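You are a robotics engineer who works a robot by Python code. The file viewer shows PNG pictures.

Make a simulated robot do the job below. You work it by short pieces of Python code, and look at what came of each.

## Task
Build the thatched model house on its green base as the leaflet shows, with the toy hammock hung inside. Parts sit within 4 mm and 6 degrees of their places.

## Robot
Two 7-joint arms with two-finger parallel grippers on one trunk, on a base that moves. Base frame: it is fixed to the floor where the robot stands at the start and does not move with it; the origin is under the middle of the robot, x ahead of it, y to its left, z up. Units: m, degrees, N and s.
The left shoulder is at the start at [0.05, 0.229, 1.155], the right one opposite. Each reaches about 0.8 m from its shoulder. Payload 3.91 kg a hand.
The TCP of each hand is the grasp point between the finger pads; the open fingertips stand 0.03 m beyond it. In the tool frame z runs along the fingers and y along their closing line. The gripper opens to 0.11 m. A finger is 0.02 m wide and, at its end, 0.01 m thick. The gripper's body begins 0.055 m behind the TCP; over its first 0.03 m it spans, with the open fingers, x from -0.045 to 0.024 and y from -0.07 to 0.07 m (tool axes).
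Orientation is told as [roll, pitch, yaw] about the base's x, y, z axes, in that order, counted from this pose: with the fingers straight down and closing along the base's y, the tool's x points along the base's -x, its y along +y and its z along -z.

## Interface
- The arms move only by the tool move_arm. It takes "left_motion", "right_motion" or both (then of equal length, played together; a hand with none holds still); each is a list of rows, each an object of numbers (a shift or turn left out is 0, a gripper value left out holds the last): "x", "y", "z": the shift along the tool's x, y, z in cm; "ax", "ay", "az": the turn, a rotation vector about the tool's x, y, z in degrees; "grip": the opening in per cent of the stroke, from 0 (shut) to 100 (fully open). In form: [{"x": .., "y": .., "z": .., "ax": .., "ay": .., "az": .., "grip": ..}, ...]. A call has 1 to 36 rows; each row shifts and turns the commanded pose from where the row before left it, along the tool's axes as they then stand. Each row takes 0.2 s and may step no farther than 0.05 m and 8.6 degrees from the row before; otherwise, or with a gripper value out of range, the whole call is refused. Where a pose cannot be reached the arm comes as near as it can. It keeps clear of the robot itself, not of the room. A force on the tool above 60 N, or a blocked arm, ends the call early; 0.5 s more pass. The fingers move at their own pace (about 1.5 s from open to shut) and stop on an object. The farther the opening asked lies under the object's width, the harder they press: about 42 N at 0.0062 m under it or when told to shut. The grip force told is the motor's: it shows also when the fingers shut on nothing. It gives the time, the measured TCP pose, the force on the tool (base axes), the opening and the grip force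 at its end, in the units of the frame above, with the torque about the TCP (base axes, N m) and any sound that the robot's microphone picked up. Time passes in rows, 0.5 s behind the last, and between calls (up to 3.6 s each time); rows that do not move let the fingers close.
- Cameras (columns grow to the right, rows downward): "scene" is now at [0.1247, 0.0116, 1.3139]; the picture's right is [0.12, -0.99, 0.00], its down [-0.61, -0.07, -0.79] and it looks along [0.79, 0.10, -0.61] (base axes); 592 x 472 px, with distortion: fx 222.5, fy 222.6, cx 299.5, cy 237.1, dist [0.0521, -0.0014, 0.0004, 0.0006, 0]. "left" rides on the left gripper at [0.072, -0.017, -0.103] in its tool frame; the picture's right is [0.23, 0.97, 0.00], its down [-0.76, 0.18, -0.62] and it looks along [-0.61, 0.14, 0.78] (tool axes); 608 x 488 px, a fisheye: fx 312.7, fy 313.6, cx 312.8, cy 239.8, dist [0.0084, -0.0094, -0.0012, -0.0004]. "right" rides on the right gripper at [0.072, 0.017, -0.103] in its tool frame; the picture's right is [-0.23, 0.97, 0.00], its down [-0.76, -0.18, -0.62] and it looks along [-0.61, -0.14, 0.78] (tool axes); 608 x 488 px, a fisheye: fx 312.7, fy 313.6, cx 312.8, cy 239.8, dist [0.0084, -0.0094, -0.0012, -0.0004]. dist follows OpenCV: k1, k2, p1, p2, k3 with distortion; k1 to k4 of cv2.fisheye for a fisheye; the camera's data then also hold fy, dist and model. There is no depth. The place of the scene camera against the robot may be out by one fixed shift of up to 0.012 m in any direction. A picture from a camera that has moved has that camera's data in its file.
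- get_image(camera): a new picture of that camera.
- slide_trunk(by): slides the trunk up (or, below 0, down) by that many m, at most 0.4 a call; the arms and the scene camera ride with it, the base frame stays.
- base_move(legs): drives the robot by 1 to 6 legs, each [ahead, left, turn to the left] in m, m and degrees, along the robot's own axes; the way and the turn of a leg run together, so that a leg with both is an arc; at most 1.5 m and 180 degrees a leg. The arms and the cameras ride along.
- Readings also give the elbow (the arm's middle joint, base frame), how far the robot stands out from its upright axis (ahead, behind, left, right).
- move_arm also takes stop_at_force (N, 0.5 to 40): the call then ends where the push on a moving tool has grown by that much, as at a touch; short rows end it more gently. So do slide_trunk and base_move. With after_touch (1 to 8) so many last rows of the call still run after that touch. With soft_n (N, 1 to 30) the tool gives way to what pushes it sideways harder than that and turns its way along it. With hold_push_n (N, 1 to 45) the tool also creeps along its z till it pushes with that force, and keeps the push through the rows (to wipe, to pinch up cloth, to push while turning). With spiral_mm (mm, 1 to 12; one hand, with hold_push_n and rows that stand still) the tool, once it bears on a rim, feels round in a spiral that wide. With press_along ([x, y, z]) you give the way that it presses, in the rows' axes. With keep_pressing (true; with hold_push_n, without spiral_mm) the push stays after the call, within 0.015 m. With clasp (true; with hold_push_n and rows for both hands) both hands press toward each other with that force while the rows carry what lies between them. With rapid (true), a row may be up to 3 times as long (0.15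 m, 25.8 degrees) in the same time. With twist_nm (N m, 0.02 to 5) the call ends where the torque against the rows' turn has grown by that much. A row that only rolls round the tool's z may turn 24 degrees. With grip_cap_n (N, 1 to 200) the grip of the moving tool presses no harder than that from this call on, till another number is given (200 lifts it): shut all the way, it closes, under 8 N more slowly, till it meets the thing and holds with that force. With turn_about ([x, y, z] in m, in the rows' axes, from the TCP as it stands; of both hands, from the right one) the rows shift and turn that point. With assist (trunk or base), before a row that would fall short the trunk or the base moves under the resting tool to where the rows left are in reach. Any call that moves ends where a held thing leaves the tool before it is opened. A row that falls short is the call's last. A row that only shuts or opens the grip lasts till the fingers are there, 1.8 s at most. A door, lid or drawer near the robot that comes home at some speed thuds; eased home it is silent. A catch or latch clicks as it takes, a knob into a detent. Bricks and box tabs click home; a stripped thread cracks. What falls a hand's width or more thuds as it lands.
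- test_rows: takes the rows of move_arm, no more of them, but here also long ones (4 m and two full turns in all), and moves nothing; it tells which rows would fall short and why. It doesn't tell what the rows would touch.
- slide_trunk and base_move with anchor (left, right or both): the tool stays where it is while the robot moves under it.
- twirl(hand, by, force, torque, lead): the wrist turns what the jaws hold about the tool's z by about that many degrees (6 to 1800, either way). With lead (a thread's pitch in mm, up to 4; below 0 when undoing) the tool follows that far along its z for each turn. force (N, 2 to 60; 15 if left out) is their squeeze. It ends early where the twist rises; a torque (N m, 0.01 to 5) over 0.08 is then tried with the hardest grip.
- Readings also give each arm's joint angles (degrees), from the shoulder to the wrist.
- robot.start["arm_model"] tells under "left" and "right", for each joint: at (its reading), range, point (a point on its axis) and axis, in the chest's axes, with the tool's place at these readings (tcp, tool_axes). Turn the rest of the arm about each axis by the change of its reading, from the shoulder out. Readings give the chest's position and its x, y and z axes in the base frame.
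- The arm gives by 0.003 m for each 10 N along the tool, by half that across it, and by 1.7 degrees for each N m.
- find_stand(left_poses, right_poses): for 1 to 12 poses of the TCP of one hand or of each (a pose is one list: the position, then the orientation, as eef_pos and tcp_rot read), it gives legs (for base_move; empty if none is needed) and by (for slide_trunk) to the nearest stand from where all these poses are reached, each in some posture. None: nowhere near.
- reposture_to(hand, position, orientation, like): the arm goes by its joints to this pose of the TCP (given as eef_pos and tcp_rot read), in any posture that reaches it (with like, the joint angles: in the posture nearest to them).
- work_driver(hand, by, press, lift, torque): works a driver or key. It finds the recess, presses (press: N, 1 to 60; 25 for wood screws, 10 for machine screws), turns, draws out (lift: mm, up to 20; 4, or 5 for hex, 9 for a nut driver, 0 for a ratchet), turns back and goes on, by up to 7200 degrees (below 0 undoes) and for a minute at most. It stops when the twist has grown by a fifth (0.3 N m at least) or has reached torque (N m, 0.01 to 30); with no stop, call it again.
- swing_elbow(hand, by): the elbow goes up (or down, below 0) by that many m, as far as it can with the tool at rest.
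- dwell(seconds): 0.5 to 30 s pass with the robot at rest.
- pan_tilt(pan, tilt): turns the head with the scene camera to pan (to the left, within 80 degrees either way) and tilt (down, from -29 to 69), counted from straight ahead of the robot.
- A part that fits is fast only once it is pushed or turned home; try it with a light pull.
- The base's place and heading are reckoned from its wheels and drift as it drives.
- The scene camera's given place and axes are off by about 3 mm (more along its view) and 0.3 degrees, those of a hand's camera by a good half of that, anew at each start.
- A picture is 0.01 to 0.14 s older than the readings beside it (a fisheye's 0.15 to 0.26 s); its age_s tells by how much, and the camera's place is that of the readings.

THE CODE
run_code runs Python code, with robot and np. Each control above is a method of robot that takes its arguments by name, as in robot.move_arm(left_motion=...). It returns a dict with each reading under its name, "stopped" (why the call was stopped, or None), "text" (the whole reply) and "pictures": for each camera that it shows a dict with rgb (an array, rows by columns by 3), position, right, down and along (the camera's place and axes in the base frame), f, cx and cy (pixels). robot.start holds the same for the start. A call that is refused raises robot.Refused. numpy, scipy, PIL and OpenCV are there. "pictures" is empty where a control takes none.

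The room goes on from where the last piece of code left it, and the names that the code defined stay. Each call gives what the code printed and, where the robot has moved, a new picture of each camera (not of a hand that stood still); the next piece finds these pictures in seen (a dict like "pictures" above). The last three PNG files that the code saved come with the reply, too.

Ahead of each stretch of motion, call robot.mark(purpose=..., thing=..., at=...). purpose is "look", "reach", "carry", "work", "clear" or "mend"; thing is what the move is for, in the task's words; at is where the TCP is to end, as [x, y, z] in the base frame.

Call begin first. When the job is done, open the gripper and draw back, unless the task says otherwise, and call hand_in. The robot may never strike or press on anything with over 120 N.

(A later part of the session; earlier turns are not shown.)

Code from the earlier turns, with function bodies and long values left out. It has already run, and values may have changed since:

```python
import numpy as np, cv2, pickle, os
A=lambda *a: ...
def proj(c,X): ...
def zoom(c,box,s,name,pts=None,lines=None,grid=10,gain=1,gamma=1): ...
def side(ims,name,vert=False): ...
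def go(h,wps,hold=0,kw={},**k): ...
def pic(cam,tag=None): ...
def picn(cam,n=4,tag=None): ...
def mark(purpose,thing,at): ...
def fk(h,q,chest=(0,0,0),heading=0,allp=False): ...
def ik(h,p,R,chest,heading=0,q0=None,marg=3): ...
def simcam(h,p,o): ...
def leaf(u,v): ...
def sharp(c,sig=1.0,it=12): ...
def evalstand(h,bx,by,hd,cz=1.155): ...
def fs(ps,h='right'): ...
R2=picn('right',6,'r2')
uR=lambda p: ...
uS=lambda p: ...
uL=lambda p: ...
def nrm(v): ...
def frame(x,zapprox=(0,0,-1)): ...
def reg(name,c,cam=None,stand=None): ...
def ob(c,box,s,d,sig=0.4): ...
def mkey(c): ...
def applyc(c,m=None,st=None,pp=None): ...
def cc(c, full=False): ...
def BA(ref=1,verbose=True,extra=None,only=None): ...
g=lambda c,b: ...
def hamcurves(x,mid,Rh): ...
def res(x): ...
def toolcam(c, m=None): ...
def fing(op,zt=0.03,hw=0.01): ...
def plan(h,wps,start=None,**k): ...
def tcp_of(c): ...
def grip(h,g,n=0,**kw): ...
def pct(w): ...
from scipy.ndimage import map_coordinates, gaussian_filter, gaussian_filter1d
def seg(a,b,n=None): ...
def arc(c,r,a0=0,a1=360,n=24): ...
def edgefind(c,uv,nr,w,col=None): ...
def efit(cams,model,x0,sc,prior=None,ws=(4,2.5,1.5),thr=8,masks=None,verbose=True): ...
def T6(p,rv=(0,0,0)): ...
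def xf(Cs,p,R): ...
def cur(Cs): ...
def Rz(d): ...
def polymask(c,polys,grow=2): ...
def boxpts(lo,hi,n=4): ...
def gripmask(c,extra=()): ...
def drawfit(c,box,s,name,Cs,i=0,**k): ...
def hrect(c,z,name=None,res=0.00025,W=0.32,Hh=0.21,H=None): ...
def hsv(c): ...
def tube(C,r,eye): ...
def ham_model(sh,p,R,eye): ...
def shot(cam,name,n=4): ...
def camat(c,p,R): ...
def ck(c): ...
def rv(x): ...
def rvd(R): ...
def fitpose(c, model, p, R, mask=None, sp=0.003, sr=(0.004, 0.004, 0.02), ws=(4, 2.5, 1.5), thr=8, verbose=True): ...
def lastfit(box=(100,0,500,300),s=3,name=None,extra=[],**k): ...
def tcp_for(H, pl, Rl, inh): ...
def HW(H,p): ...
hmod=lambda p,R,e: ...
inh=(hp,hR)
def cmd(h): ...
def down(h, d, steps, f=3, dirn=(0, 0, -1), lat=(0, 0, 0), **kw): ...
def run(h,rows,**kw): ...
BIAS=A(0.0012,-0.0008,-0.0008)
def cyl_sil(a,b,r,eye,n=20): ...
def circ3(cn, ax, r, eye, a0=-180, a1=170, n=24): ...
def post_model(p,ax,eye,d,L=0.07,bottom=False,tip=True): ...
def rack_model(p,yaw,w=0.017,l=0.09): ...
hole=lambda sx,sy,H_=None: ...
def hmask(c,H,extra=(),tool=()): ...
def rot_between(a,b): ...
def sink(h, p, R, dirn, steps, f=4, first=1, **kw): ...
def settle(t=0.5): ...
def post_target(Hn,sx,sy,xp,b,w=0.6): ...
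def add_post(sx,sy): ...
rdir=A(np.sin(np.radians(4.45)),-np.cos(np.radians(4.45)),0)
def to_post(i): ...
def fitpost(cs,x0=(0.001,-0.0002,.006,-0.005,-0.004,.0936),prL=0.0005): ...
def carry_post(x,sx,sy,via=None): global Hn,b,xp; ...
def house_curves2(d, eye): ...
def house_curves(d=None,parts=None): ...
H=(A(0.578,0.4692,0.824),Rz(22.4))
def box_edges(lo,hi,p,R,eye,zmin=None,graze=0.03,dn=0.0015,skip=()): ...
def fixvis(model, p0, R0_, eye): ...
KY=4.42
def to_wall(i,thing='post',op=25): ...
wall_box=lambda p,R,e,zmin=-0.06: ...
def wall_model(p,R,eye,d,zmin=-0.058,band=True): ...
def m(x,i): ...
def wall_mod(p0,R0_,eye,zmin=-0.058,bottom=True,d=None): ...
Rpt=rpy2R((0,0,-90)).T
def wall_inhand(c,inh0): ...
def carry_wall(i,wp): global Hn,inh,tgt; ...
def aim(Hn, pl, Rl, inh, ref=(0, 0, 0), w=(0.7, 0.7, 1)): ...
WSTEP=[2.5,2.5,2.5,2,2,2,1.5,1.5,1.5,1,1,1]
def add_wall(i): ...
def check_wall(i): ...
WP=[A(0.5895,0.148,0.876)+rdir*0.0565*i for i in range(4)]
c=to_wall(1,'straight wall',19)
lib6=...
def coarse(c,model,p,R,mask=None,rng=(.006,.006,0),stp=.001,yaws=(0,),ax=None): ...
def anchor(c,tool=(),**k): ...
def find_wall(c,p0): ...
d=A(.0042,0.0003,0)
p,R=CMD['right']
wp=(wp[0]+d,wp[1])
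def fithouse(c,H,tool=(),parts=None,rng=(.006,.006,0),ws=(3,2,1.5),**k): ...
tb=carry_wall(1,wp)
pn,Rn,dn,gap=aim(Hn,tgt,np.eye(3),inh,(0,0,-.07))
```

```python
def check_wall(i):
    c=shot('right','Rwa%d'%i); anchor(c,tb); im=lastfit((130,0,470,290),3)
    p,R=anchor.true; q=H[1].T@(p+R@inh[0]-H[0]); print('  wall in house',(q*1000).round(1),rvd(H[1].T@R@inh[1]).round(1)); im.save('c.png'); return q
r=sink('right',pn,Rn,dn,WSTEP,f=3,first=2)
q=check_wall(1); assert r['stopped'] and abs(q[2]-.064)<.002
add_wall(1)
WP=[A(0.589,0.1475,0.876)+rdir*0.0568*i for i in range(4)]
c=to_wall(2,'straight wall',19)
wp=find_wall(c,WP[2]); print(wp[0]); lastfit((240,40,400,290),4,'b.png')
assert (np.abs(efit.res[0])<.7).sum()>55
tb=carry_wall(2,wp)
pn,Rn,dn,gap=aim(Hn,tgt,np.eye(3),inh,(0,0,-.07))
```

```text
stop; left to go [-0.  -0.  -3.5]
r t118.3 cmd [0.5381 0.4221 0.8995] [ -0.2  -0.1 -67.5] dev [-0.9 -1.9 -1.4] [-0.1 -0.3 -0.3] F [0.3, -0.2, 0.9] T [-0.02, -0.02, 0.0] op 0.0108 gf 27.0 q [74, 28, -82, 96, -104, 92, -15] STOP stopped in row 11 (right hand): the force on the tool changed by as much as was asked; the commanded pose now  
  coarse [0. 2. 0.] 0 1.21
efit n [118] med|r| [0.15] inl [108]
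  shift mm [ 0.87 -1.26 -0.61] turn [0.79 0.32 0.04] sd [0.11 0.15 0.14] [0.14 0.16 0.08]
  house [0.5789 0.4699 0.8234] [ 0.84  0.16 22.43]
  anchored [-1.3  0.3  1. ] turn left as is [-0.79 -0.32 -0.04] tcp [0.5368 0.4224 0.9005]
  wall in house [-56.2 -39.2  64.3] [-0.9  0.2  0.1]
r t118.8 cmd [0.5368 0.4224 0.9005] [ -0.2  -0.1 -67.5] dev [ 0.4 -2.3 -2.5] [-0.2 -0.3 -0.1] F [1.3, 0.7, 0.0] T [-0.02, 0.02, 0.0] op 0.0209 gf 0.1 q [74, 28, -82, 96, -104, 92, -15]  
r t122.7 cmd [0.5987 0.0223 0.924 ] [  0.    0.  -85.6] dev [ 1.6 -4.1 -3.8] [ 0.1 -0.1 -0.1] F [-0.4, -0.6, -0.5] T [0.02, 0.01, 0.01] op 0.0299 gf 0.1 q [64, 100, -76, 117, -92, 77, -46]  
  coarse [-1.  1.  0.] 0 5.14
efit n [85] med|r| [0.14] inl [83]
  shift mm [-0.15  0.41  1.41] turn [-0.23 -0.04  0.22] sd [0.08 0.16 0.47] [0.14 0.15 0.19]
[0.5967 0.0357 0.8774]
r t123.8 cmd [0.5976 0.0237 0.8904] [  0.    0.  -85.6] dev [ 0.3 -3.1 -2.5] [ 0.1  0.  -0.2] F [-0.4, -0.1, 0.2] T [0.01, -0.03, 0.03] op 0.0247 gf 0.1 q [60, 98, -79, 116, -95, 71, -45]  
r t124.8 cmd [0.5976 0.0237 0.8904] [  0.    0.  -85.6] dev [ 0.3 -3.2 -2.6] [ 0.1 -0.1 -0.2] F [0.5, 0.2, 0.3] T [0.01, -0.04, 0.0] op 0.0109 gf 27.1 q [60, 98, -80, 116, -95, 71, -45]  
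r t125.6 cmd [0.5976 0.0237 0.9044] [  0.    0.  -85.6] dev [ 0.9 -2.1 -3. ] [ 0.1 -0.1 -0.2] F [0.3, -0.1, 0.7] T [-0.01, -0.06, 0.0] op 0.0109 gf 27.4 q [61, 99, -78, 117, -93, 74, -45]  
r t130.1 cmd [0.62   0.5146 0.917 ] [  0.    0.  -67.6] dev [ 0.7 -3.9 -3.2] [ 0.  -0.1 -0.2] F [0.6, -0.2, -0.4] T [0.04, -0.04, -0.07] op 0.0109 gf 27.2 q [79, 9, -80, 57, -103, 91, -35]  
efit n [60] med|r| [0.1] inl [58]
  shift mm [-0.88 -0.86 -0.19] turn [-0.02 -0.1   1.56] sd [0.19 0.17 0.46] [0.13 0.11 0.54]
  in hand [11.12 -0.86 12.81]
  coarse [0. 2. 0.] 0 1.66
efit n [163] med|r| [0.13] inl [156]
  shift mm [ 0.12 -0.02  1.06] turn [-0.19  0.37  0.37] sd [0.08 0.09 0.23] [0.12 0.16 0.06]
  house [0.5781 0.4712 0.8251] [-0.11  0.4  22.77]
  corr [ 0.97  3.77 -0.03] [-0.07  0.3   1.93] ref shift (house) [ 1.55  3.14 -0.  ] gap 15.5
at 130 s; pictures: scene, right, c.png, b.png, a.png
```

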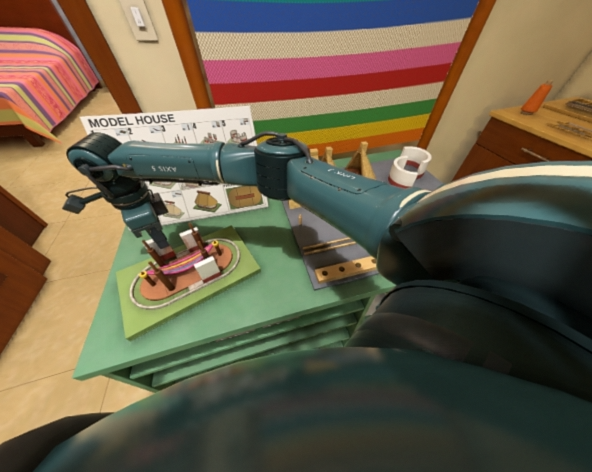

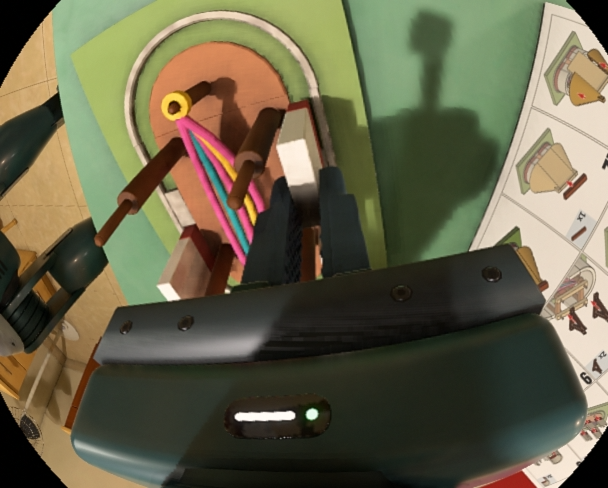

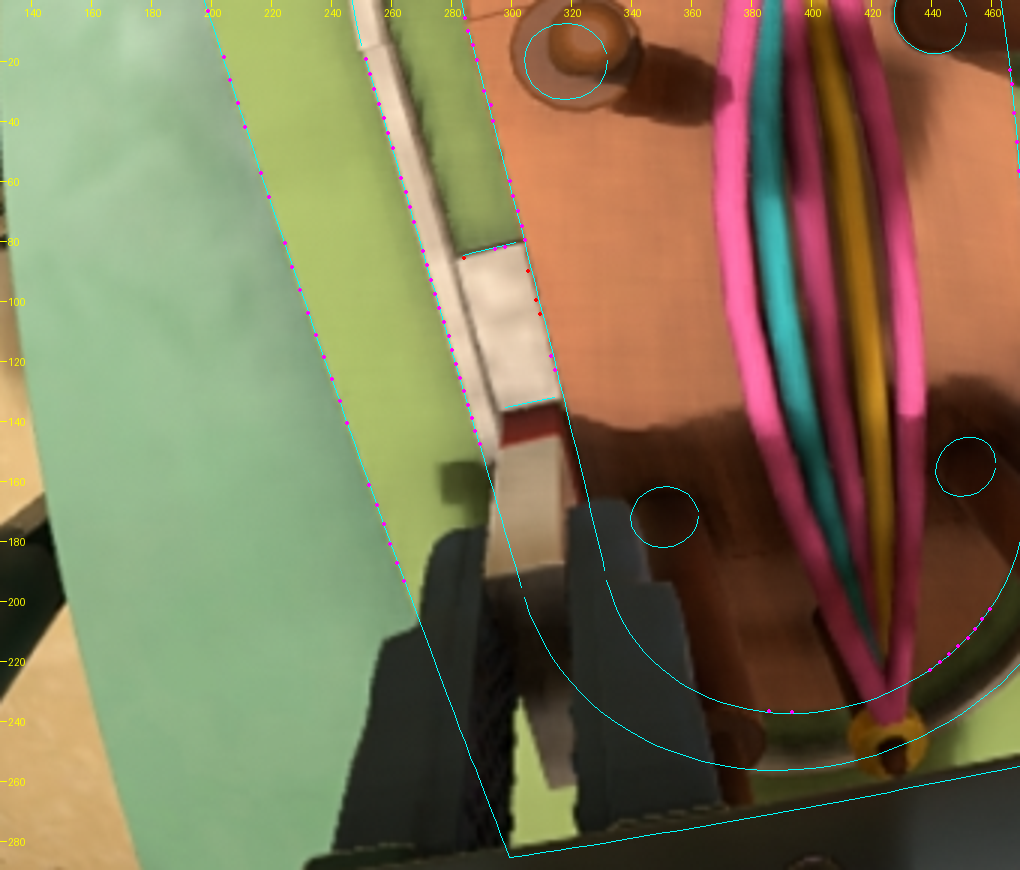

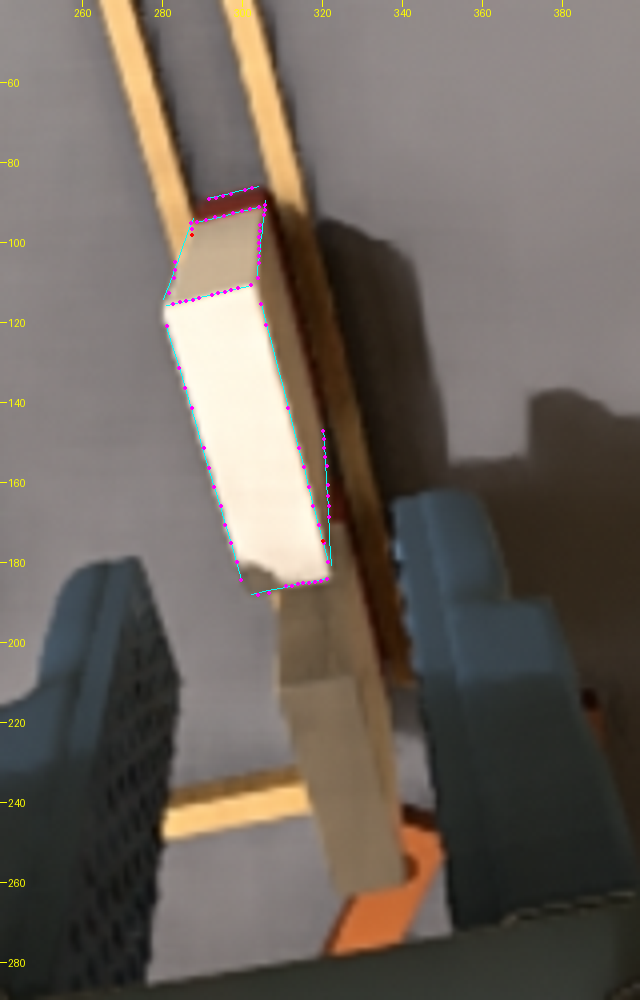

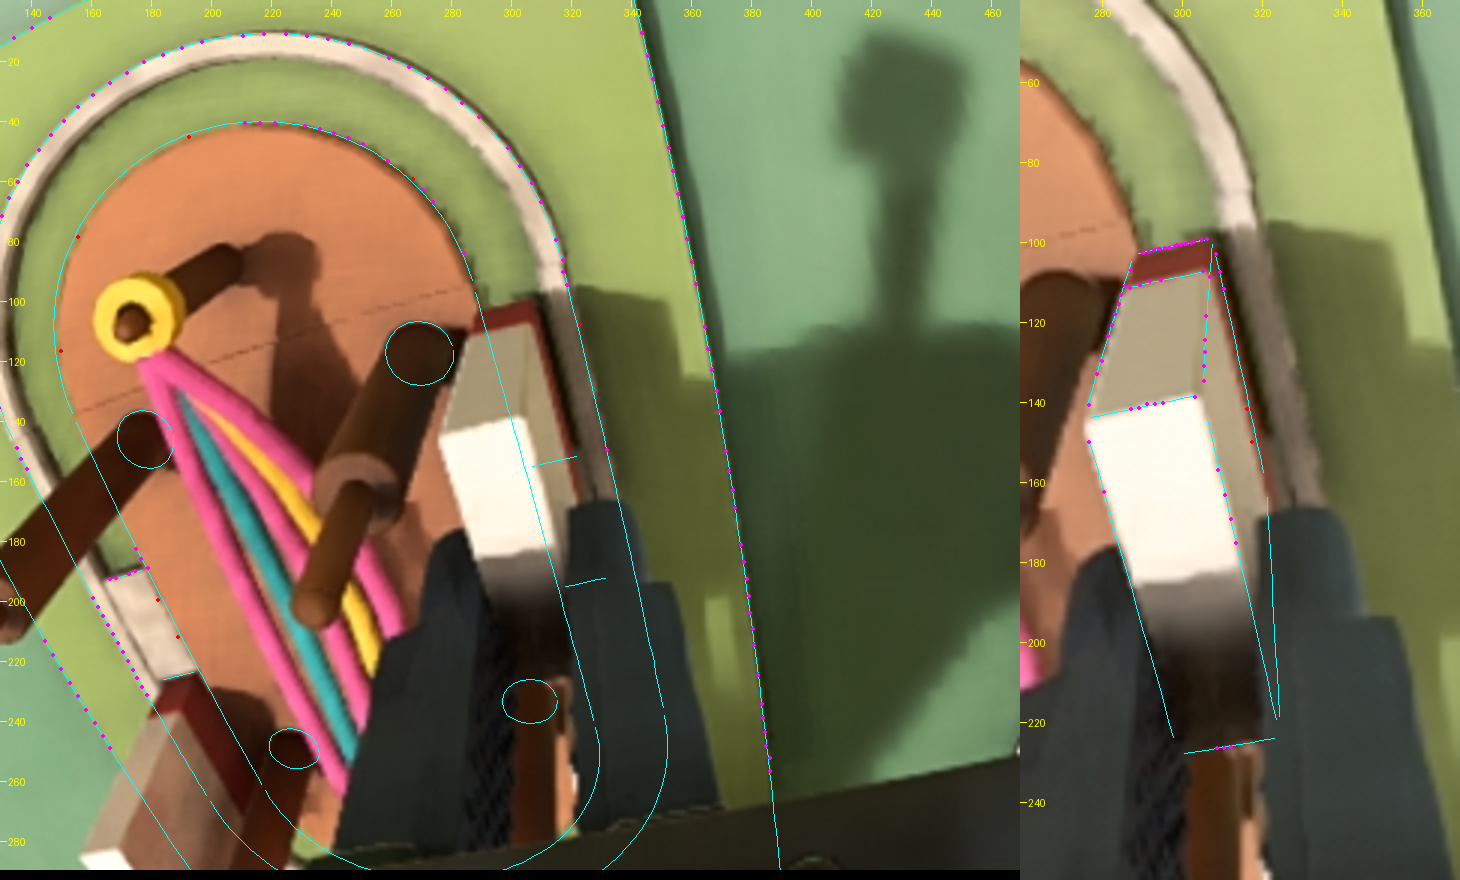

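```python
src=open('lib5.py').read()
src=src.replace("""            if prior is not None: o.append(0.5*(xx-x0)/A(prior))
            return np.concatenate(o)""","""            e=np.concatenate(o); fs=max(0.4,w/4); o=[np.sign(e)*fs*np.sqrt(np.log1p((e/fs)**2))]
            if prior is not None: o.append(0.5*(xx-x0)/A(prior))
            return np.concatenate(o)""").replace("loss='cauchy',f_scale=max(0.4,w/4),diff_step=None,max_nfev=30","max_nfev=40")
open('lib5.py','w').write(src); exec(src)
c=PICS['Rwh2']; inh=wall_inhand(c,(A(0.012,0,0.013),Rpt)); im=lastfit((265,90,345,240),7,gamma=1.0); print(efit.res[0].round(1))
Hn=fithouse(c,H,tb); side([im],'a.png')
pn,Rn,dn,gap=aim(Hn,tgt,np.eye(3),inh,(0,0,-.07))
```

```text
efit n [66] med|r| [0.13] inl [65]
  shift mm [-0.84 -0.33 -0.34] turn [-0.02 -0.1   0.04] sd [0.15 0.12 0.37] [0.12 0.09 0.2 ]
  in hand [11.16 -0.33 12.66]
[-0.5 -0.1  0.1  0.2 -0.   0.  -0.2  0.   0.2 -0.   0.1  0.2 -0.   0.1  0.2  0.2  0.   0.2 -0.1 -0.1 -0.  -0.4 -0.1  0.1 -0.2 -0.  -0.4 -0.3 -0.3
 -0.3  0.2 -0.3  0.1 -0.1 -0.3 -0.9 -0.2  0.2 -0.   0.1  0.1  0.1 -0.1 -0.1  0.1 -0.1 -0.1  0.   0.1 -0.1 -0.2 -0.1 -0.3 -0.1 -0.4 -0.1 -0.3  0.
  0.  -0.1 -0.2  0.2 -0.   0.1  0.2  0.1]
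  coarse [0. 2. 0.] 0 1.66
efit n [156] med|r| [0.11] inl [154]
  shift mm [ 0.08 -0.03  1.28] turn [-0.12  0.21  0.39] sd [0.07 0.08 0.19] [0.1  0.12 0.05]
  house [0.5781 0.4712 0.8253] [-0.08  0.23 22.79]
  corr [-0.01  3.32 -0.02] [-0.03  0.19  0.43] ref shift (house) [0.93 3.13 0.  ] gap 15.3
at 130 s; pictures: a.png
```

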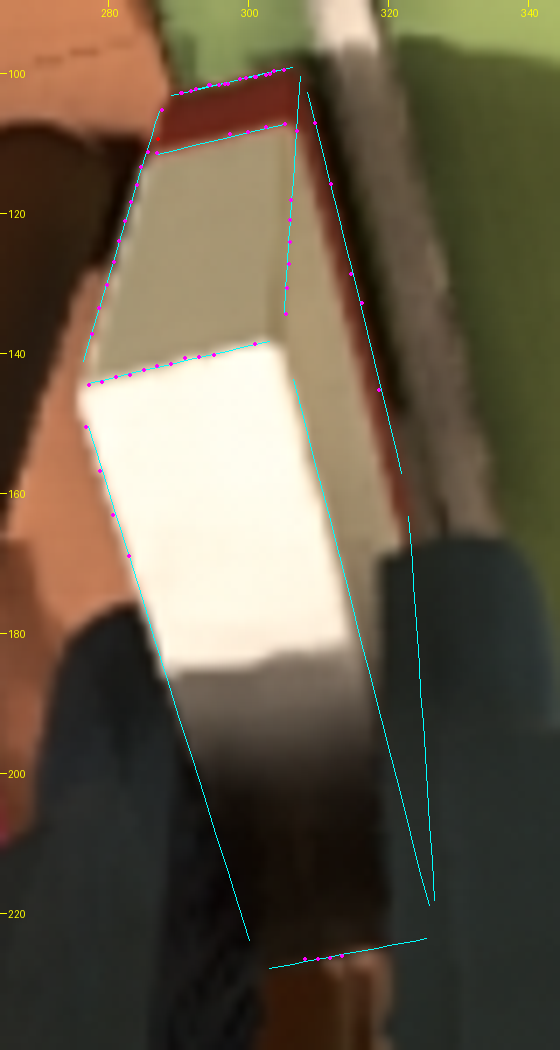

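```python
inh=(inh[0]+A(0,-.0001,0),inh[1]); pn,Rn,dn,gap=aim(Hn,tgt,np.eye(3),inh,(0,0,-.07))
r=sink('right',pn,Rn,dn,[2,2,2,2,2,2,1.5,1.5,1,1,1,1],f=3,first=2)
q=check_wall(2); assert r['stopped'] and abs(q[2]-.064)<.002
add_wall(2)
c=to_wall(3,'straight wall',19)
wp=find_wall(c,WP[3]); print(wp[0]); lastfit((240,40,400,290),4,'b.png')
assert (np.abs(efit.res[0])<.7).sum()>55
tb=carry_wall(3,wp)
pn,Rn,dn,gap=aim(Hn,tgt,np.eye(3),inh,(0,0,-.07))
```

```text
corr [ 0.08  3.36 -0.02] [-0.03  0.19  0.43] ref shift (house) [1.03 3.13 0.  ] gap 15.3
  stop; left to go [-0.  -0.  -2.5]
r t133.2 cmd [0.62   0.5179 0.9005] [ -0.2   0.  -67.2] dev [ 0.2 -2.7 -3. ] [ 0.1 -0.3 -0.2] F [-0.1, 0.2, 0.6] T [0.02, 0.03, -0.03] op 0.0109 gf 27.4 q [78, 8, -81, 55, -104, 89, -36] STOP stopped in row 12 (right hand): the force on the tool changed by as much as was asked; the commanded pose now  
  coarse [-1.  1.  0.] 0 1.51
efit n [153] med|r| [0.14] inl [144]
  shift mm [1.05 0.26 1.41] turn [-0.15  0.34  0.26] sd [0.07 0.07 0.18] [0.09 0.12 0.05]
  house [0.5781 0.4705 0.8254] [-0.08  0.36 22.66]
  anchored [-0.3 -1.6 -1. ] turn left as is [ 0.15 -0.34 -0.26] tcp [0.6197 0.5163 0.8994]
  wall in house [56.1 38.8 62.8] [-0.  -0.2  0.1]
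r t133.8 cmd [0.6197 0.5163 0.8994] [ -0.2   0.  -67.2] dev [ 0.5 -1.2 -1.9] [ 0.1 -0.3 -0.2] F [-0.8, 0.0, 0.2] T [0.0, 0.02, -0.02] op 0.0212 gf 0.1 q [78, 8, -81, 55, -104, 89, -36]  
r t138.7 cmd [ 0.6031 -0.0344  0.924 ] [  0.    0.  -85.6] dev [-0.  -0.9 -3.4] [0.3 0.  0.1] F [0.4, 0.6, 0.4] T [-0.02, -0.04, -0.02] op 0.0297 gf 0.1 q [66, 106, -80, 113, -89, 75, -57]  
  coarse [ 0. -2.  0.] 0 5.11
efit n [73] med|r| [0.16] inl [72]
  shift mm [0.16 0.05 0.15] turn [-0.08 -0.07  0.11] sd [0.07 0.16 0.49] [0.09 0.15 0.18]
[ 0.6024 -0.0243  0.8762]
r t139.9 cmd [ 0.6033 -0.0363  0.8892] [  0.    0.  -85.6] dev [ 0.8 -1.5 -2.9] [0.2 0.  0.1] F [-0.3, 0.3, 0.3] T [0.0, -0.01, -0.01] op 0.0249 gf 0.0 q [63, 104, -84, 111, -91, 69, -57]  
r t140.9 cmd [ 0.6033 -0.0363  0.8892] [  0.    0.  -85.6] dev [ 0.5 -3.1 -2.9] [0.2 0.  0.1] F [-0.2, -0.6, 0.1] T [0.01, 0.03, 0.0] op 0.0105 gf 27.4 q [63, 104, -84, 111, -91, 69, -57]  
r t141.7 cmd [ 0.6033 -0.0363  0.9032] [  0.    0.  -85.6] dev [ 0.9 -2.  -2.1] [0.3 0.  0.1] F [0.2, -0.6, 0.3] T [0.02, -0.03, 0.02] op 0.0105 gf 27.7 q [64, 105, -81, 111, -90, 72, -57]  
r t146.2 cmd [0.5162 0.4719 0.917 ] [  0.    0.  -67.6] dev [ 1.2 -2.6 -3.5] [ 0.4 -0.  -0.2] F [0.6, -0.1, 0.0] T [-0.04, 0.01, 0.0] op 0.0105 gf 27.6 q [76, 19, -81, 90, -104, 94, -12]  
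efit n [62] med|r| [0.13] inl [61]
  shift mm [ 1.12 -0.56  0.11] turn [ 0.01 -0.13 -0.08] sd [0.23 0.14 0.71] [0.12 0.1  0.21]
  in hand [13.12 -0.56 13.11]
  coarse [ 1. -1.  0.] 0 0.89
efit n [96] med|r| [0.18] inl [86]
  shift mm [-0.37 -0.13  1.55] turn [-0.2  -0.14  0.25] sd [0.11 0.11 0.21] [0.15 0.13 0.08]
  house [0.5786 0.4681 0.8255] [-0.22 -0.1  22.65]
  corr [ 1.38 -1.96  0.03] [-0.05 -0.07  0.17] ref shift (house) [ 0.55 -2.45 -0.  ] gap 14.6
at 146 s; pictures: scene, right, c.png, b.png, a.png
```

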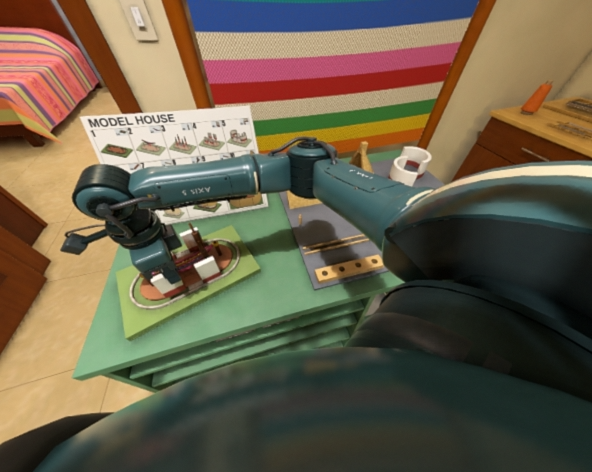

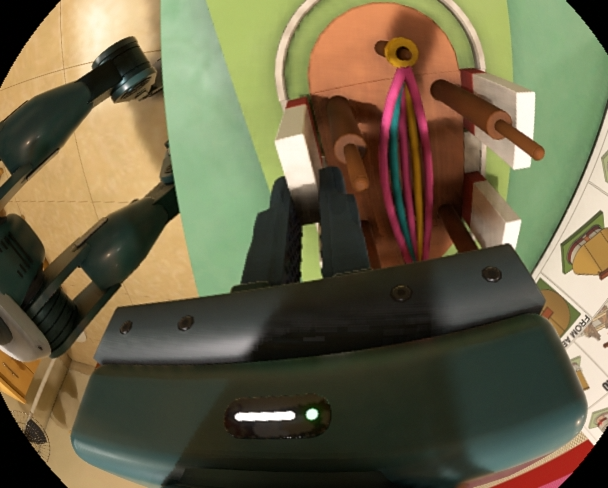

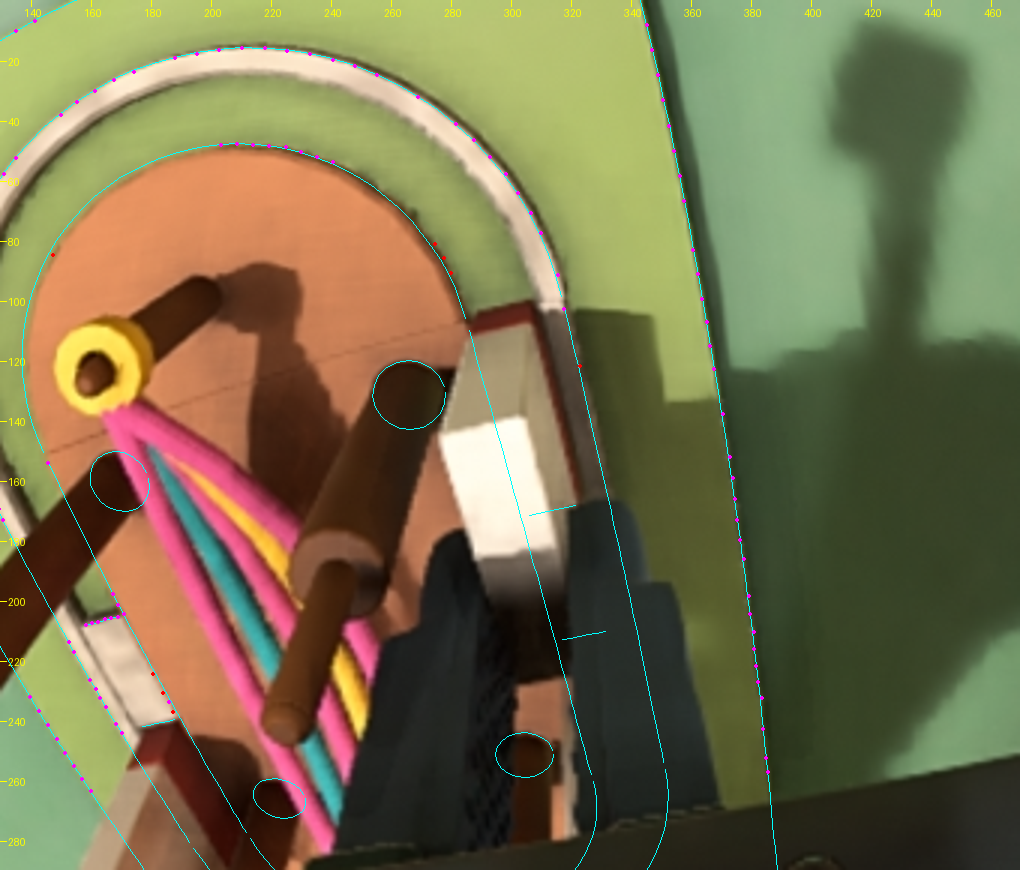

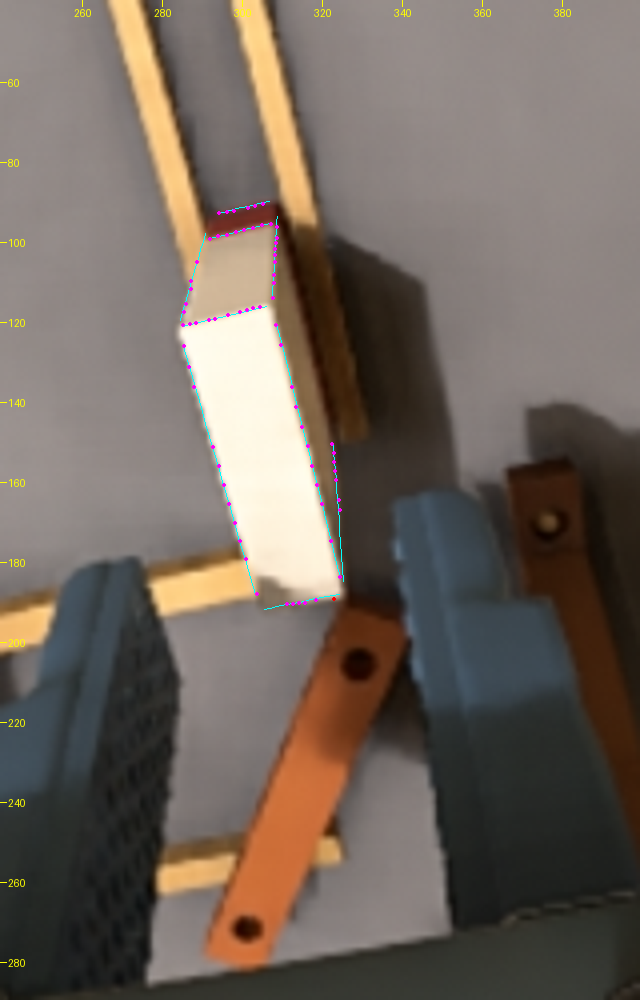

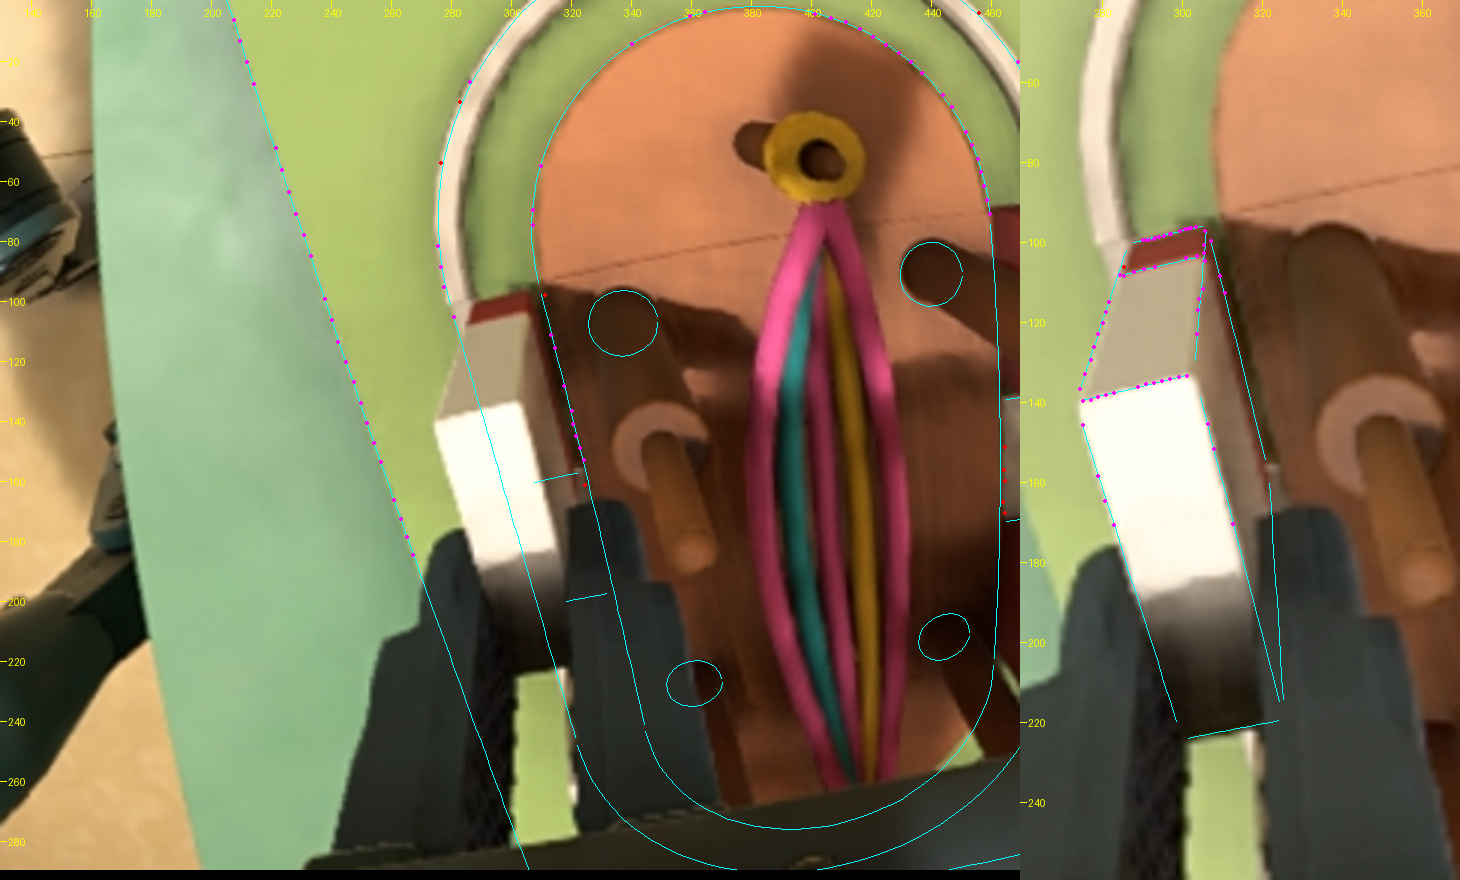

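```python
pn,Rn,dn,gap=aim(Hn,tgt-A(0,.0001,0),np.eye(3),inh,(0,0,-.07))
r=sink('right',pn,Rn,dn,[2,2,2,2,2,1.5,1.5,1.5,1,1,1,1],f=3,first=2)
q=check_wall(3)
L20=shot('left','L20'); zoom(sharp(L20,1,10),(220,20,440,200),6,'a.png')
```

```text
corr [ 1.42 -2.05  0.03] [-0.05 -0.07  0.17] ref shift (house) [ 0.55 -2.55 -0.  ] gap 14.6
  stop; left to go [ 0.  -0.  -6.9]
r t148.5 cmd [0.5177 0.4698 0.9054] [  0.   -0.1 -67.4] dev [ 3.1  0.1 -2.9] [ 0.1  0.1 -0.3] F [0.5, 0.1, 0.8] T [-0.03, -0.02, 0.01] op 0.0105 gf 27.0 q [75, 19, -82, 89, -104, 93, -13] STOP stopped in row 9 (right hand): the force on the tool changed by as much as was asked; the commanded pose now l 
  coarse [-1. -1.  0.] 0 0.85
efit n [73] med|r| [0.11] inl [64]
  shift mm [ 0.49 -0.06  0.85] turn [-0.04 -0.04  0.38] sd [0.13 0.19 0.2 ] [0.14 0.14 0.08]
  house [0.5775 0.4681 0.8248] [-0.05 -0.04 22.78]
  anchored [ 0.6  1.4 -0.8] turn left as is [ 0.04  0.04 -0.38] tcp [0.5183 0.4712 0.9046]
  wall in house [-55.   37.7  67.5] [-0.1 -0.  -0.1]
at 149 s; pictures: scene, right, c.png, a.png
```

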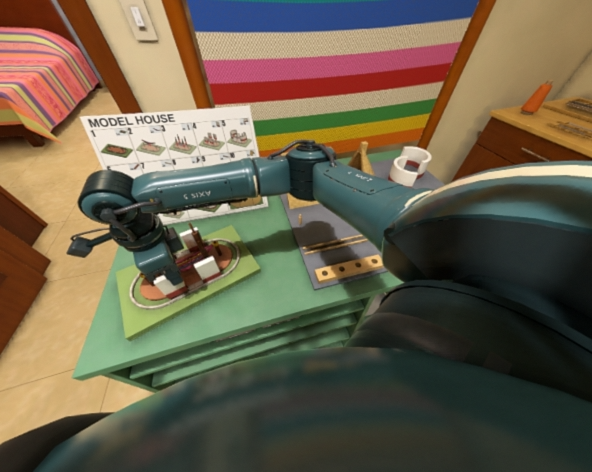

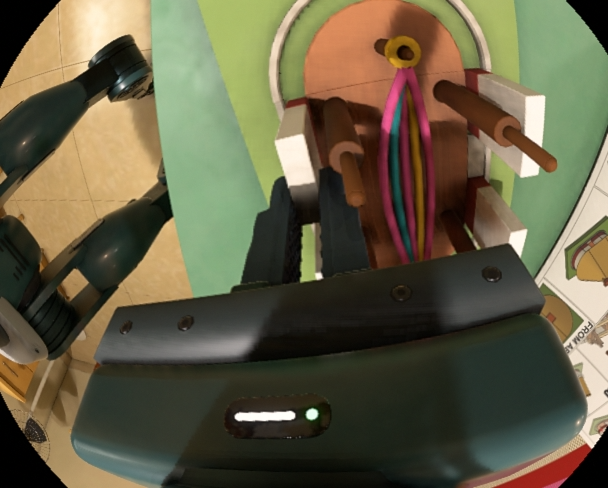

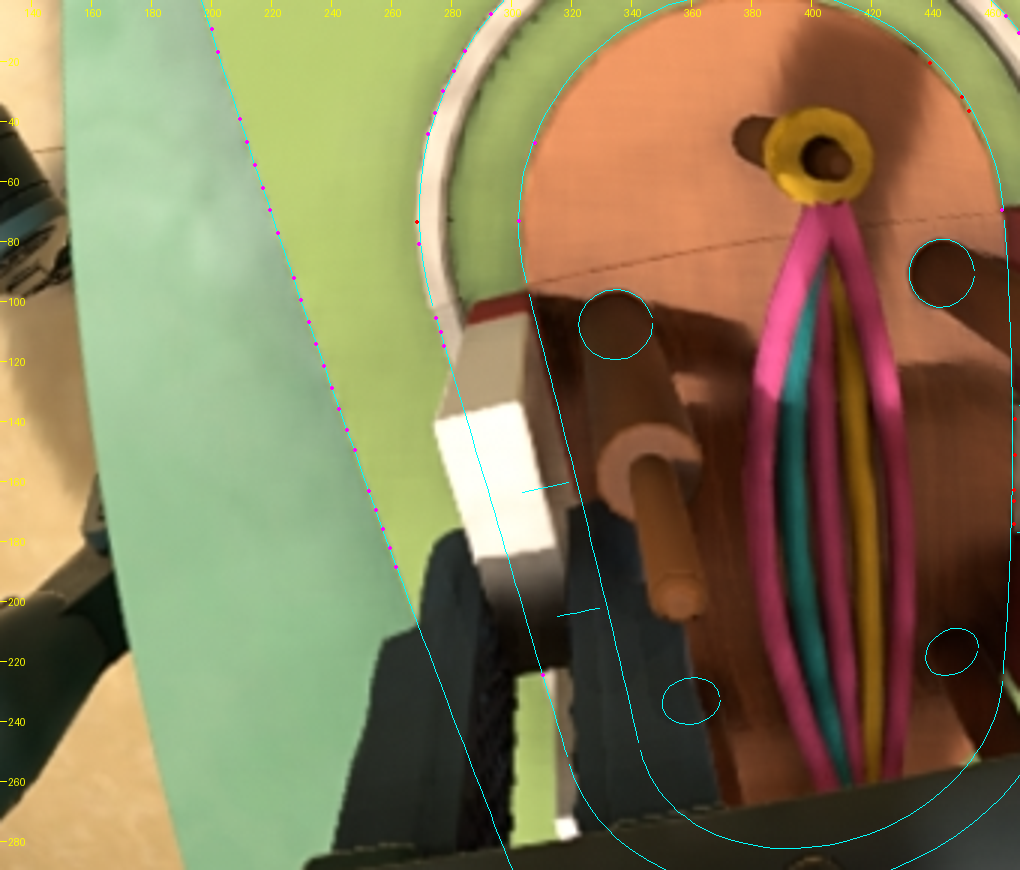

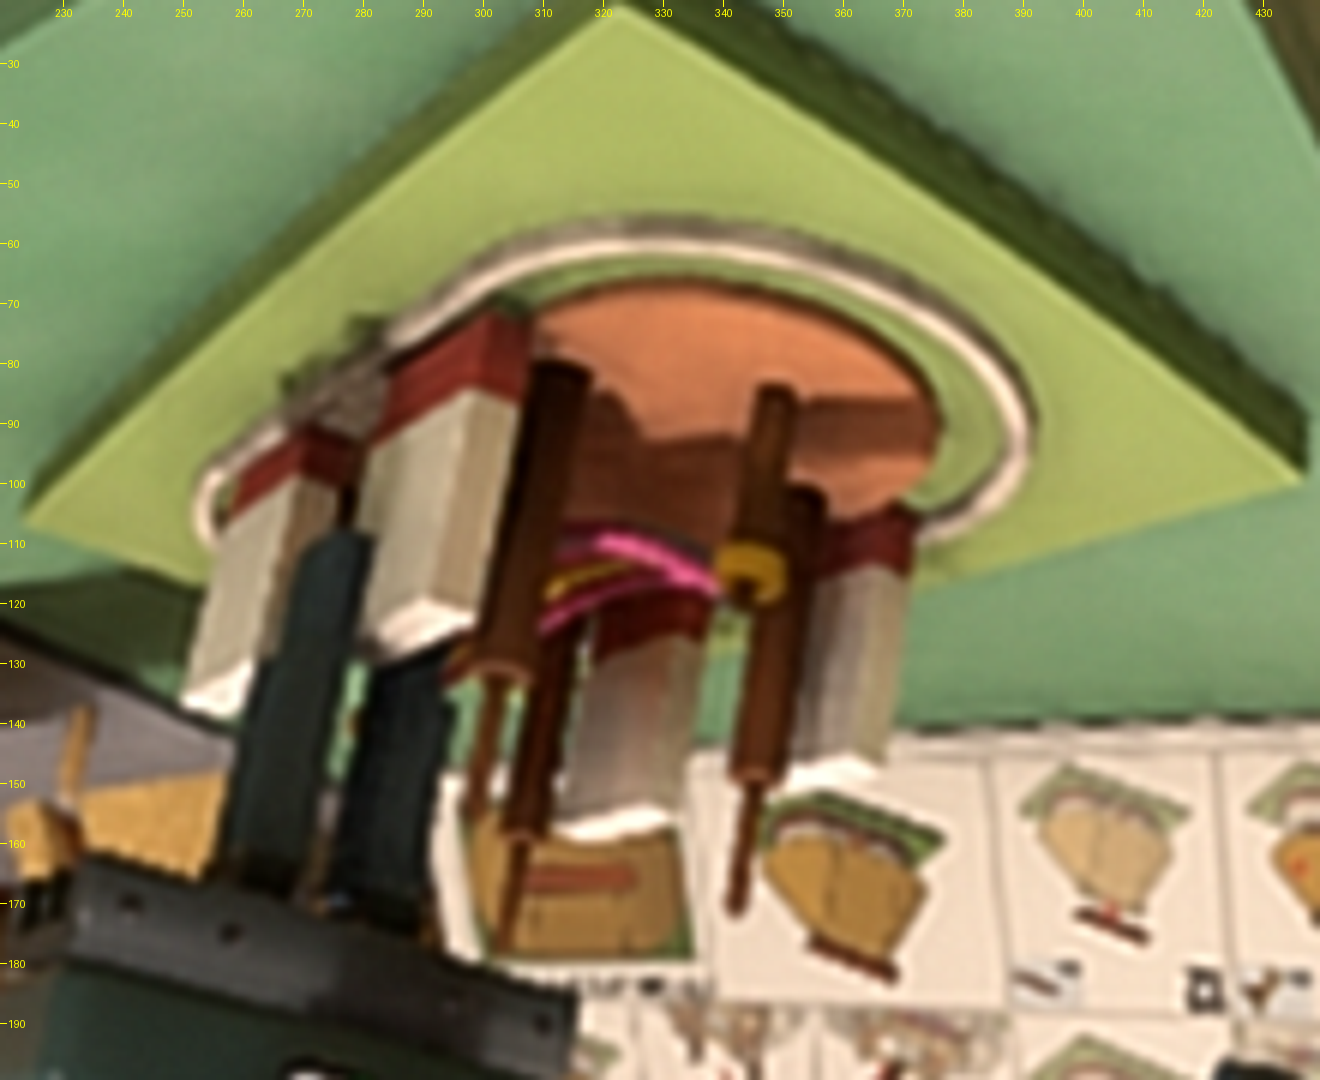

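```python
p,R=cmd('right'); pn=p+H[1]@A(-.0012,.0003,0)+A(0,0,.0008)
r=sink('right',pn,R,(0,0,-1),[0,0.5,1.5,1.5,1.5,1,1,1],f=3,first=1)
q=check_wall(3)
```

```text
stop; left to go [ 0.   0.  -1.5]
r t150.9 cmd [0.517  0.471  0.8989] [  0.   -0.1 -67.4] dev [ 1.7 -3.3 -2.1] [ 0.1  0.1 -0.3] F [0.2, 0.3, 1.1] T [0.03, 0.0, 0.0] op 0.0105 gf 27.7 q [75, 19, -82, 89, -105, 92, -13] STOP stopped in row 8 (right hand): the force on the tool changed by as much as was asked; the commanded pose now l 
  coarse [-1.  1.  0.] 0 0.85
efit n [78] med|r| [0.11] inl [69]
  shift mm [0.47 0.07 0.32] turn [-0.05 -0.18  0.39] sd [0.13 0.2  0.18] [0.13 0.13 0.07]
  house [0.5775 0.4703 0.8243] [-0.08 -0.17 22.79]
  anchored [ 0.8 -0.7 -0.1] turn left as is [ 0.05  0.18 -0.39] tcp [0.5178 0.4703 0.8988]
  wall in house [-55.8  37.   61.7] [-0.1  0.1 -0.1]
at 151 s; pictures: scene, right, c.png
```

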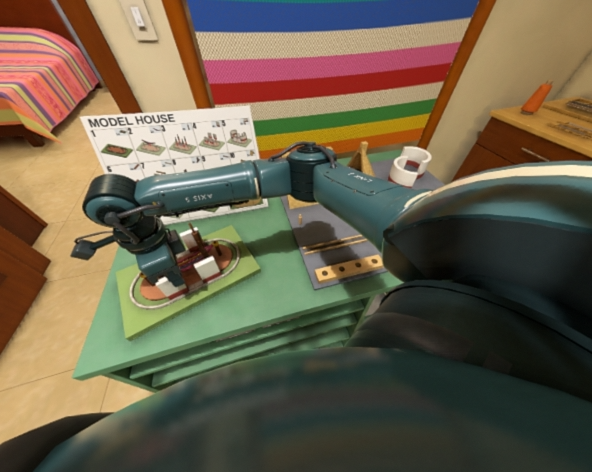

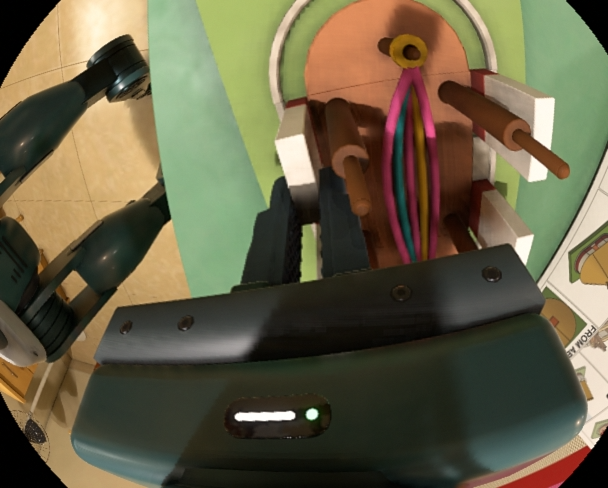

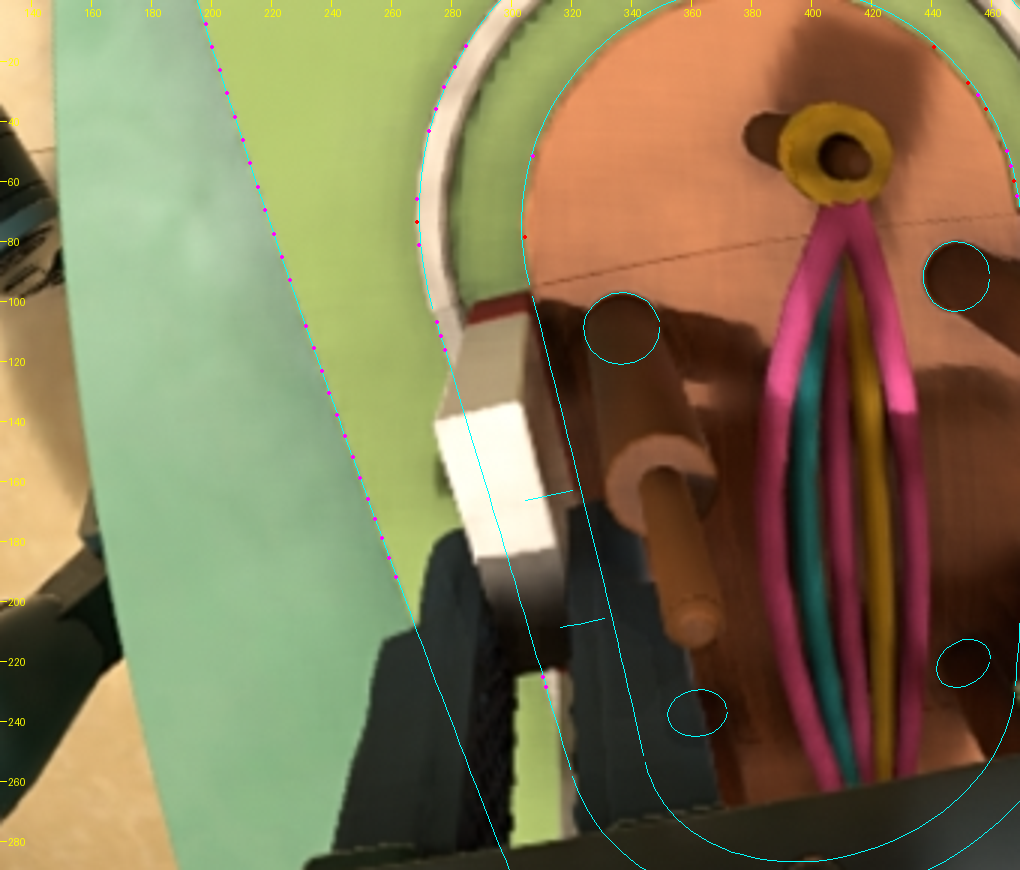

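```python
add_wall(3)
p,R=cmd('right'); mark('clear','straight wall',A(p[0],p[1],0.985)); grip('right',19)
go('right',[(A(p[0],p[1],0.985),R)],hold=2)
R21=shot('right','R21'); S21=shot('scene','S21')
side([zoom(R2,(15,205,125,315),7,None),zoom(sharp(S21,.7,8),(380,135,445,200),9,None)],'a.png')
zoom(PICS['Rw3'],(300,100,608,330),4,'b.png',grid=20)
```

```text
r t151.6 cmd [0.5178 0.4703 0.8988] [  0.   -0.1 -67.4] dev [ 1.8 -0.5 -1.9] [ 0.1  0.1 -0.3] F [-0.1, -0.3, 0.1] T [0.01, 0.03, -0.01] op 0.021 gf 0.1 q [75, 19, -82, 89, -105, 92, -13]  
r t152.8 cmd [0.5178 0.4703 0.985 ] [  0.   -0.1 -67.4] dev [-0.4 -0.5 -1.4] [ 0.   0.2 -0.3] F [0.6, 0.2, 0.3] T [-0.01, -0.01, 0.0] op 0.021 gf 0.0 q [82, 18, -77, 90, -97, 100, -11]
at 153 s; pictures: scene, right, a.png, b.png
```

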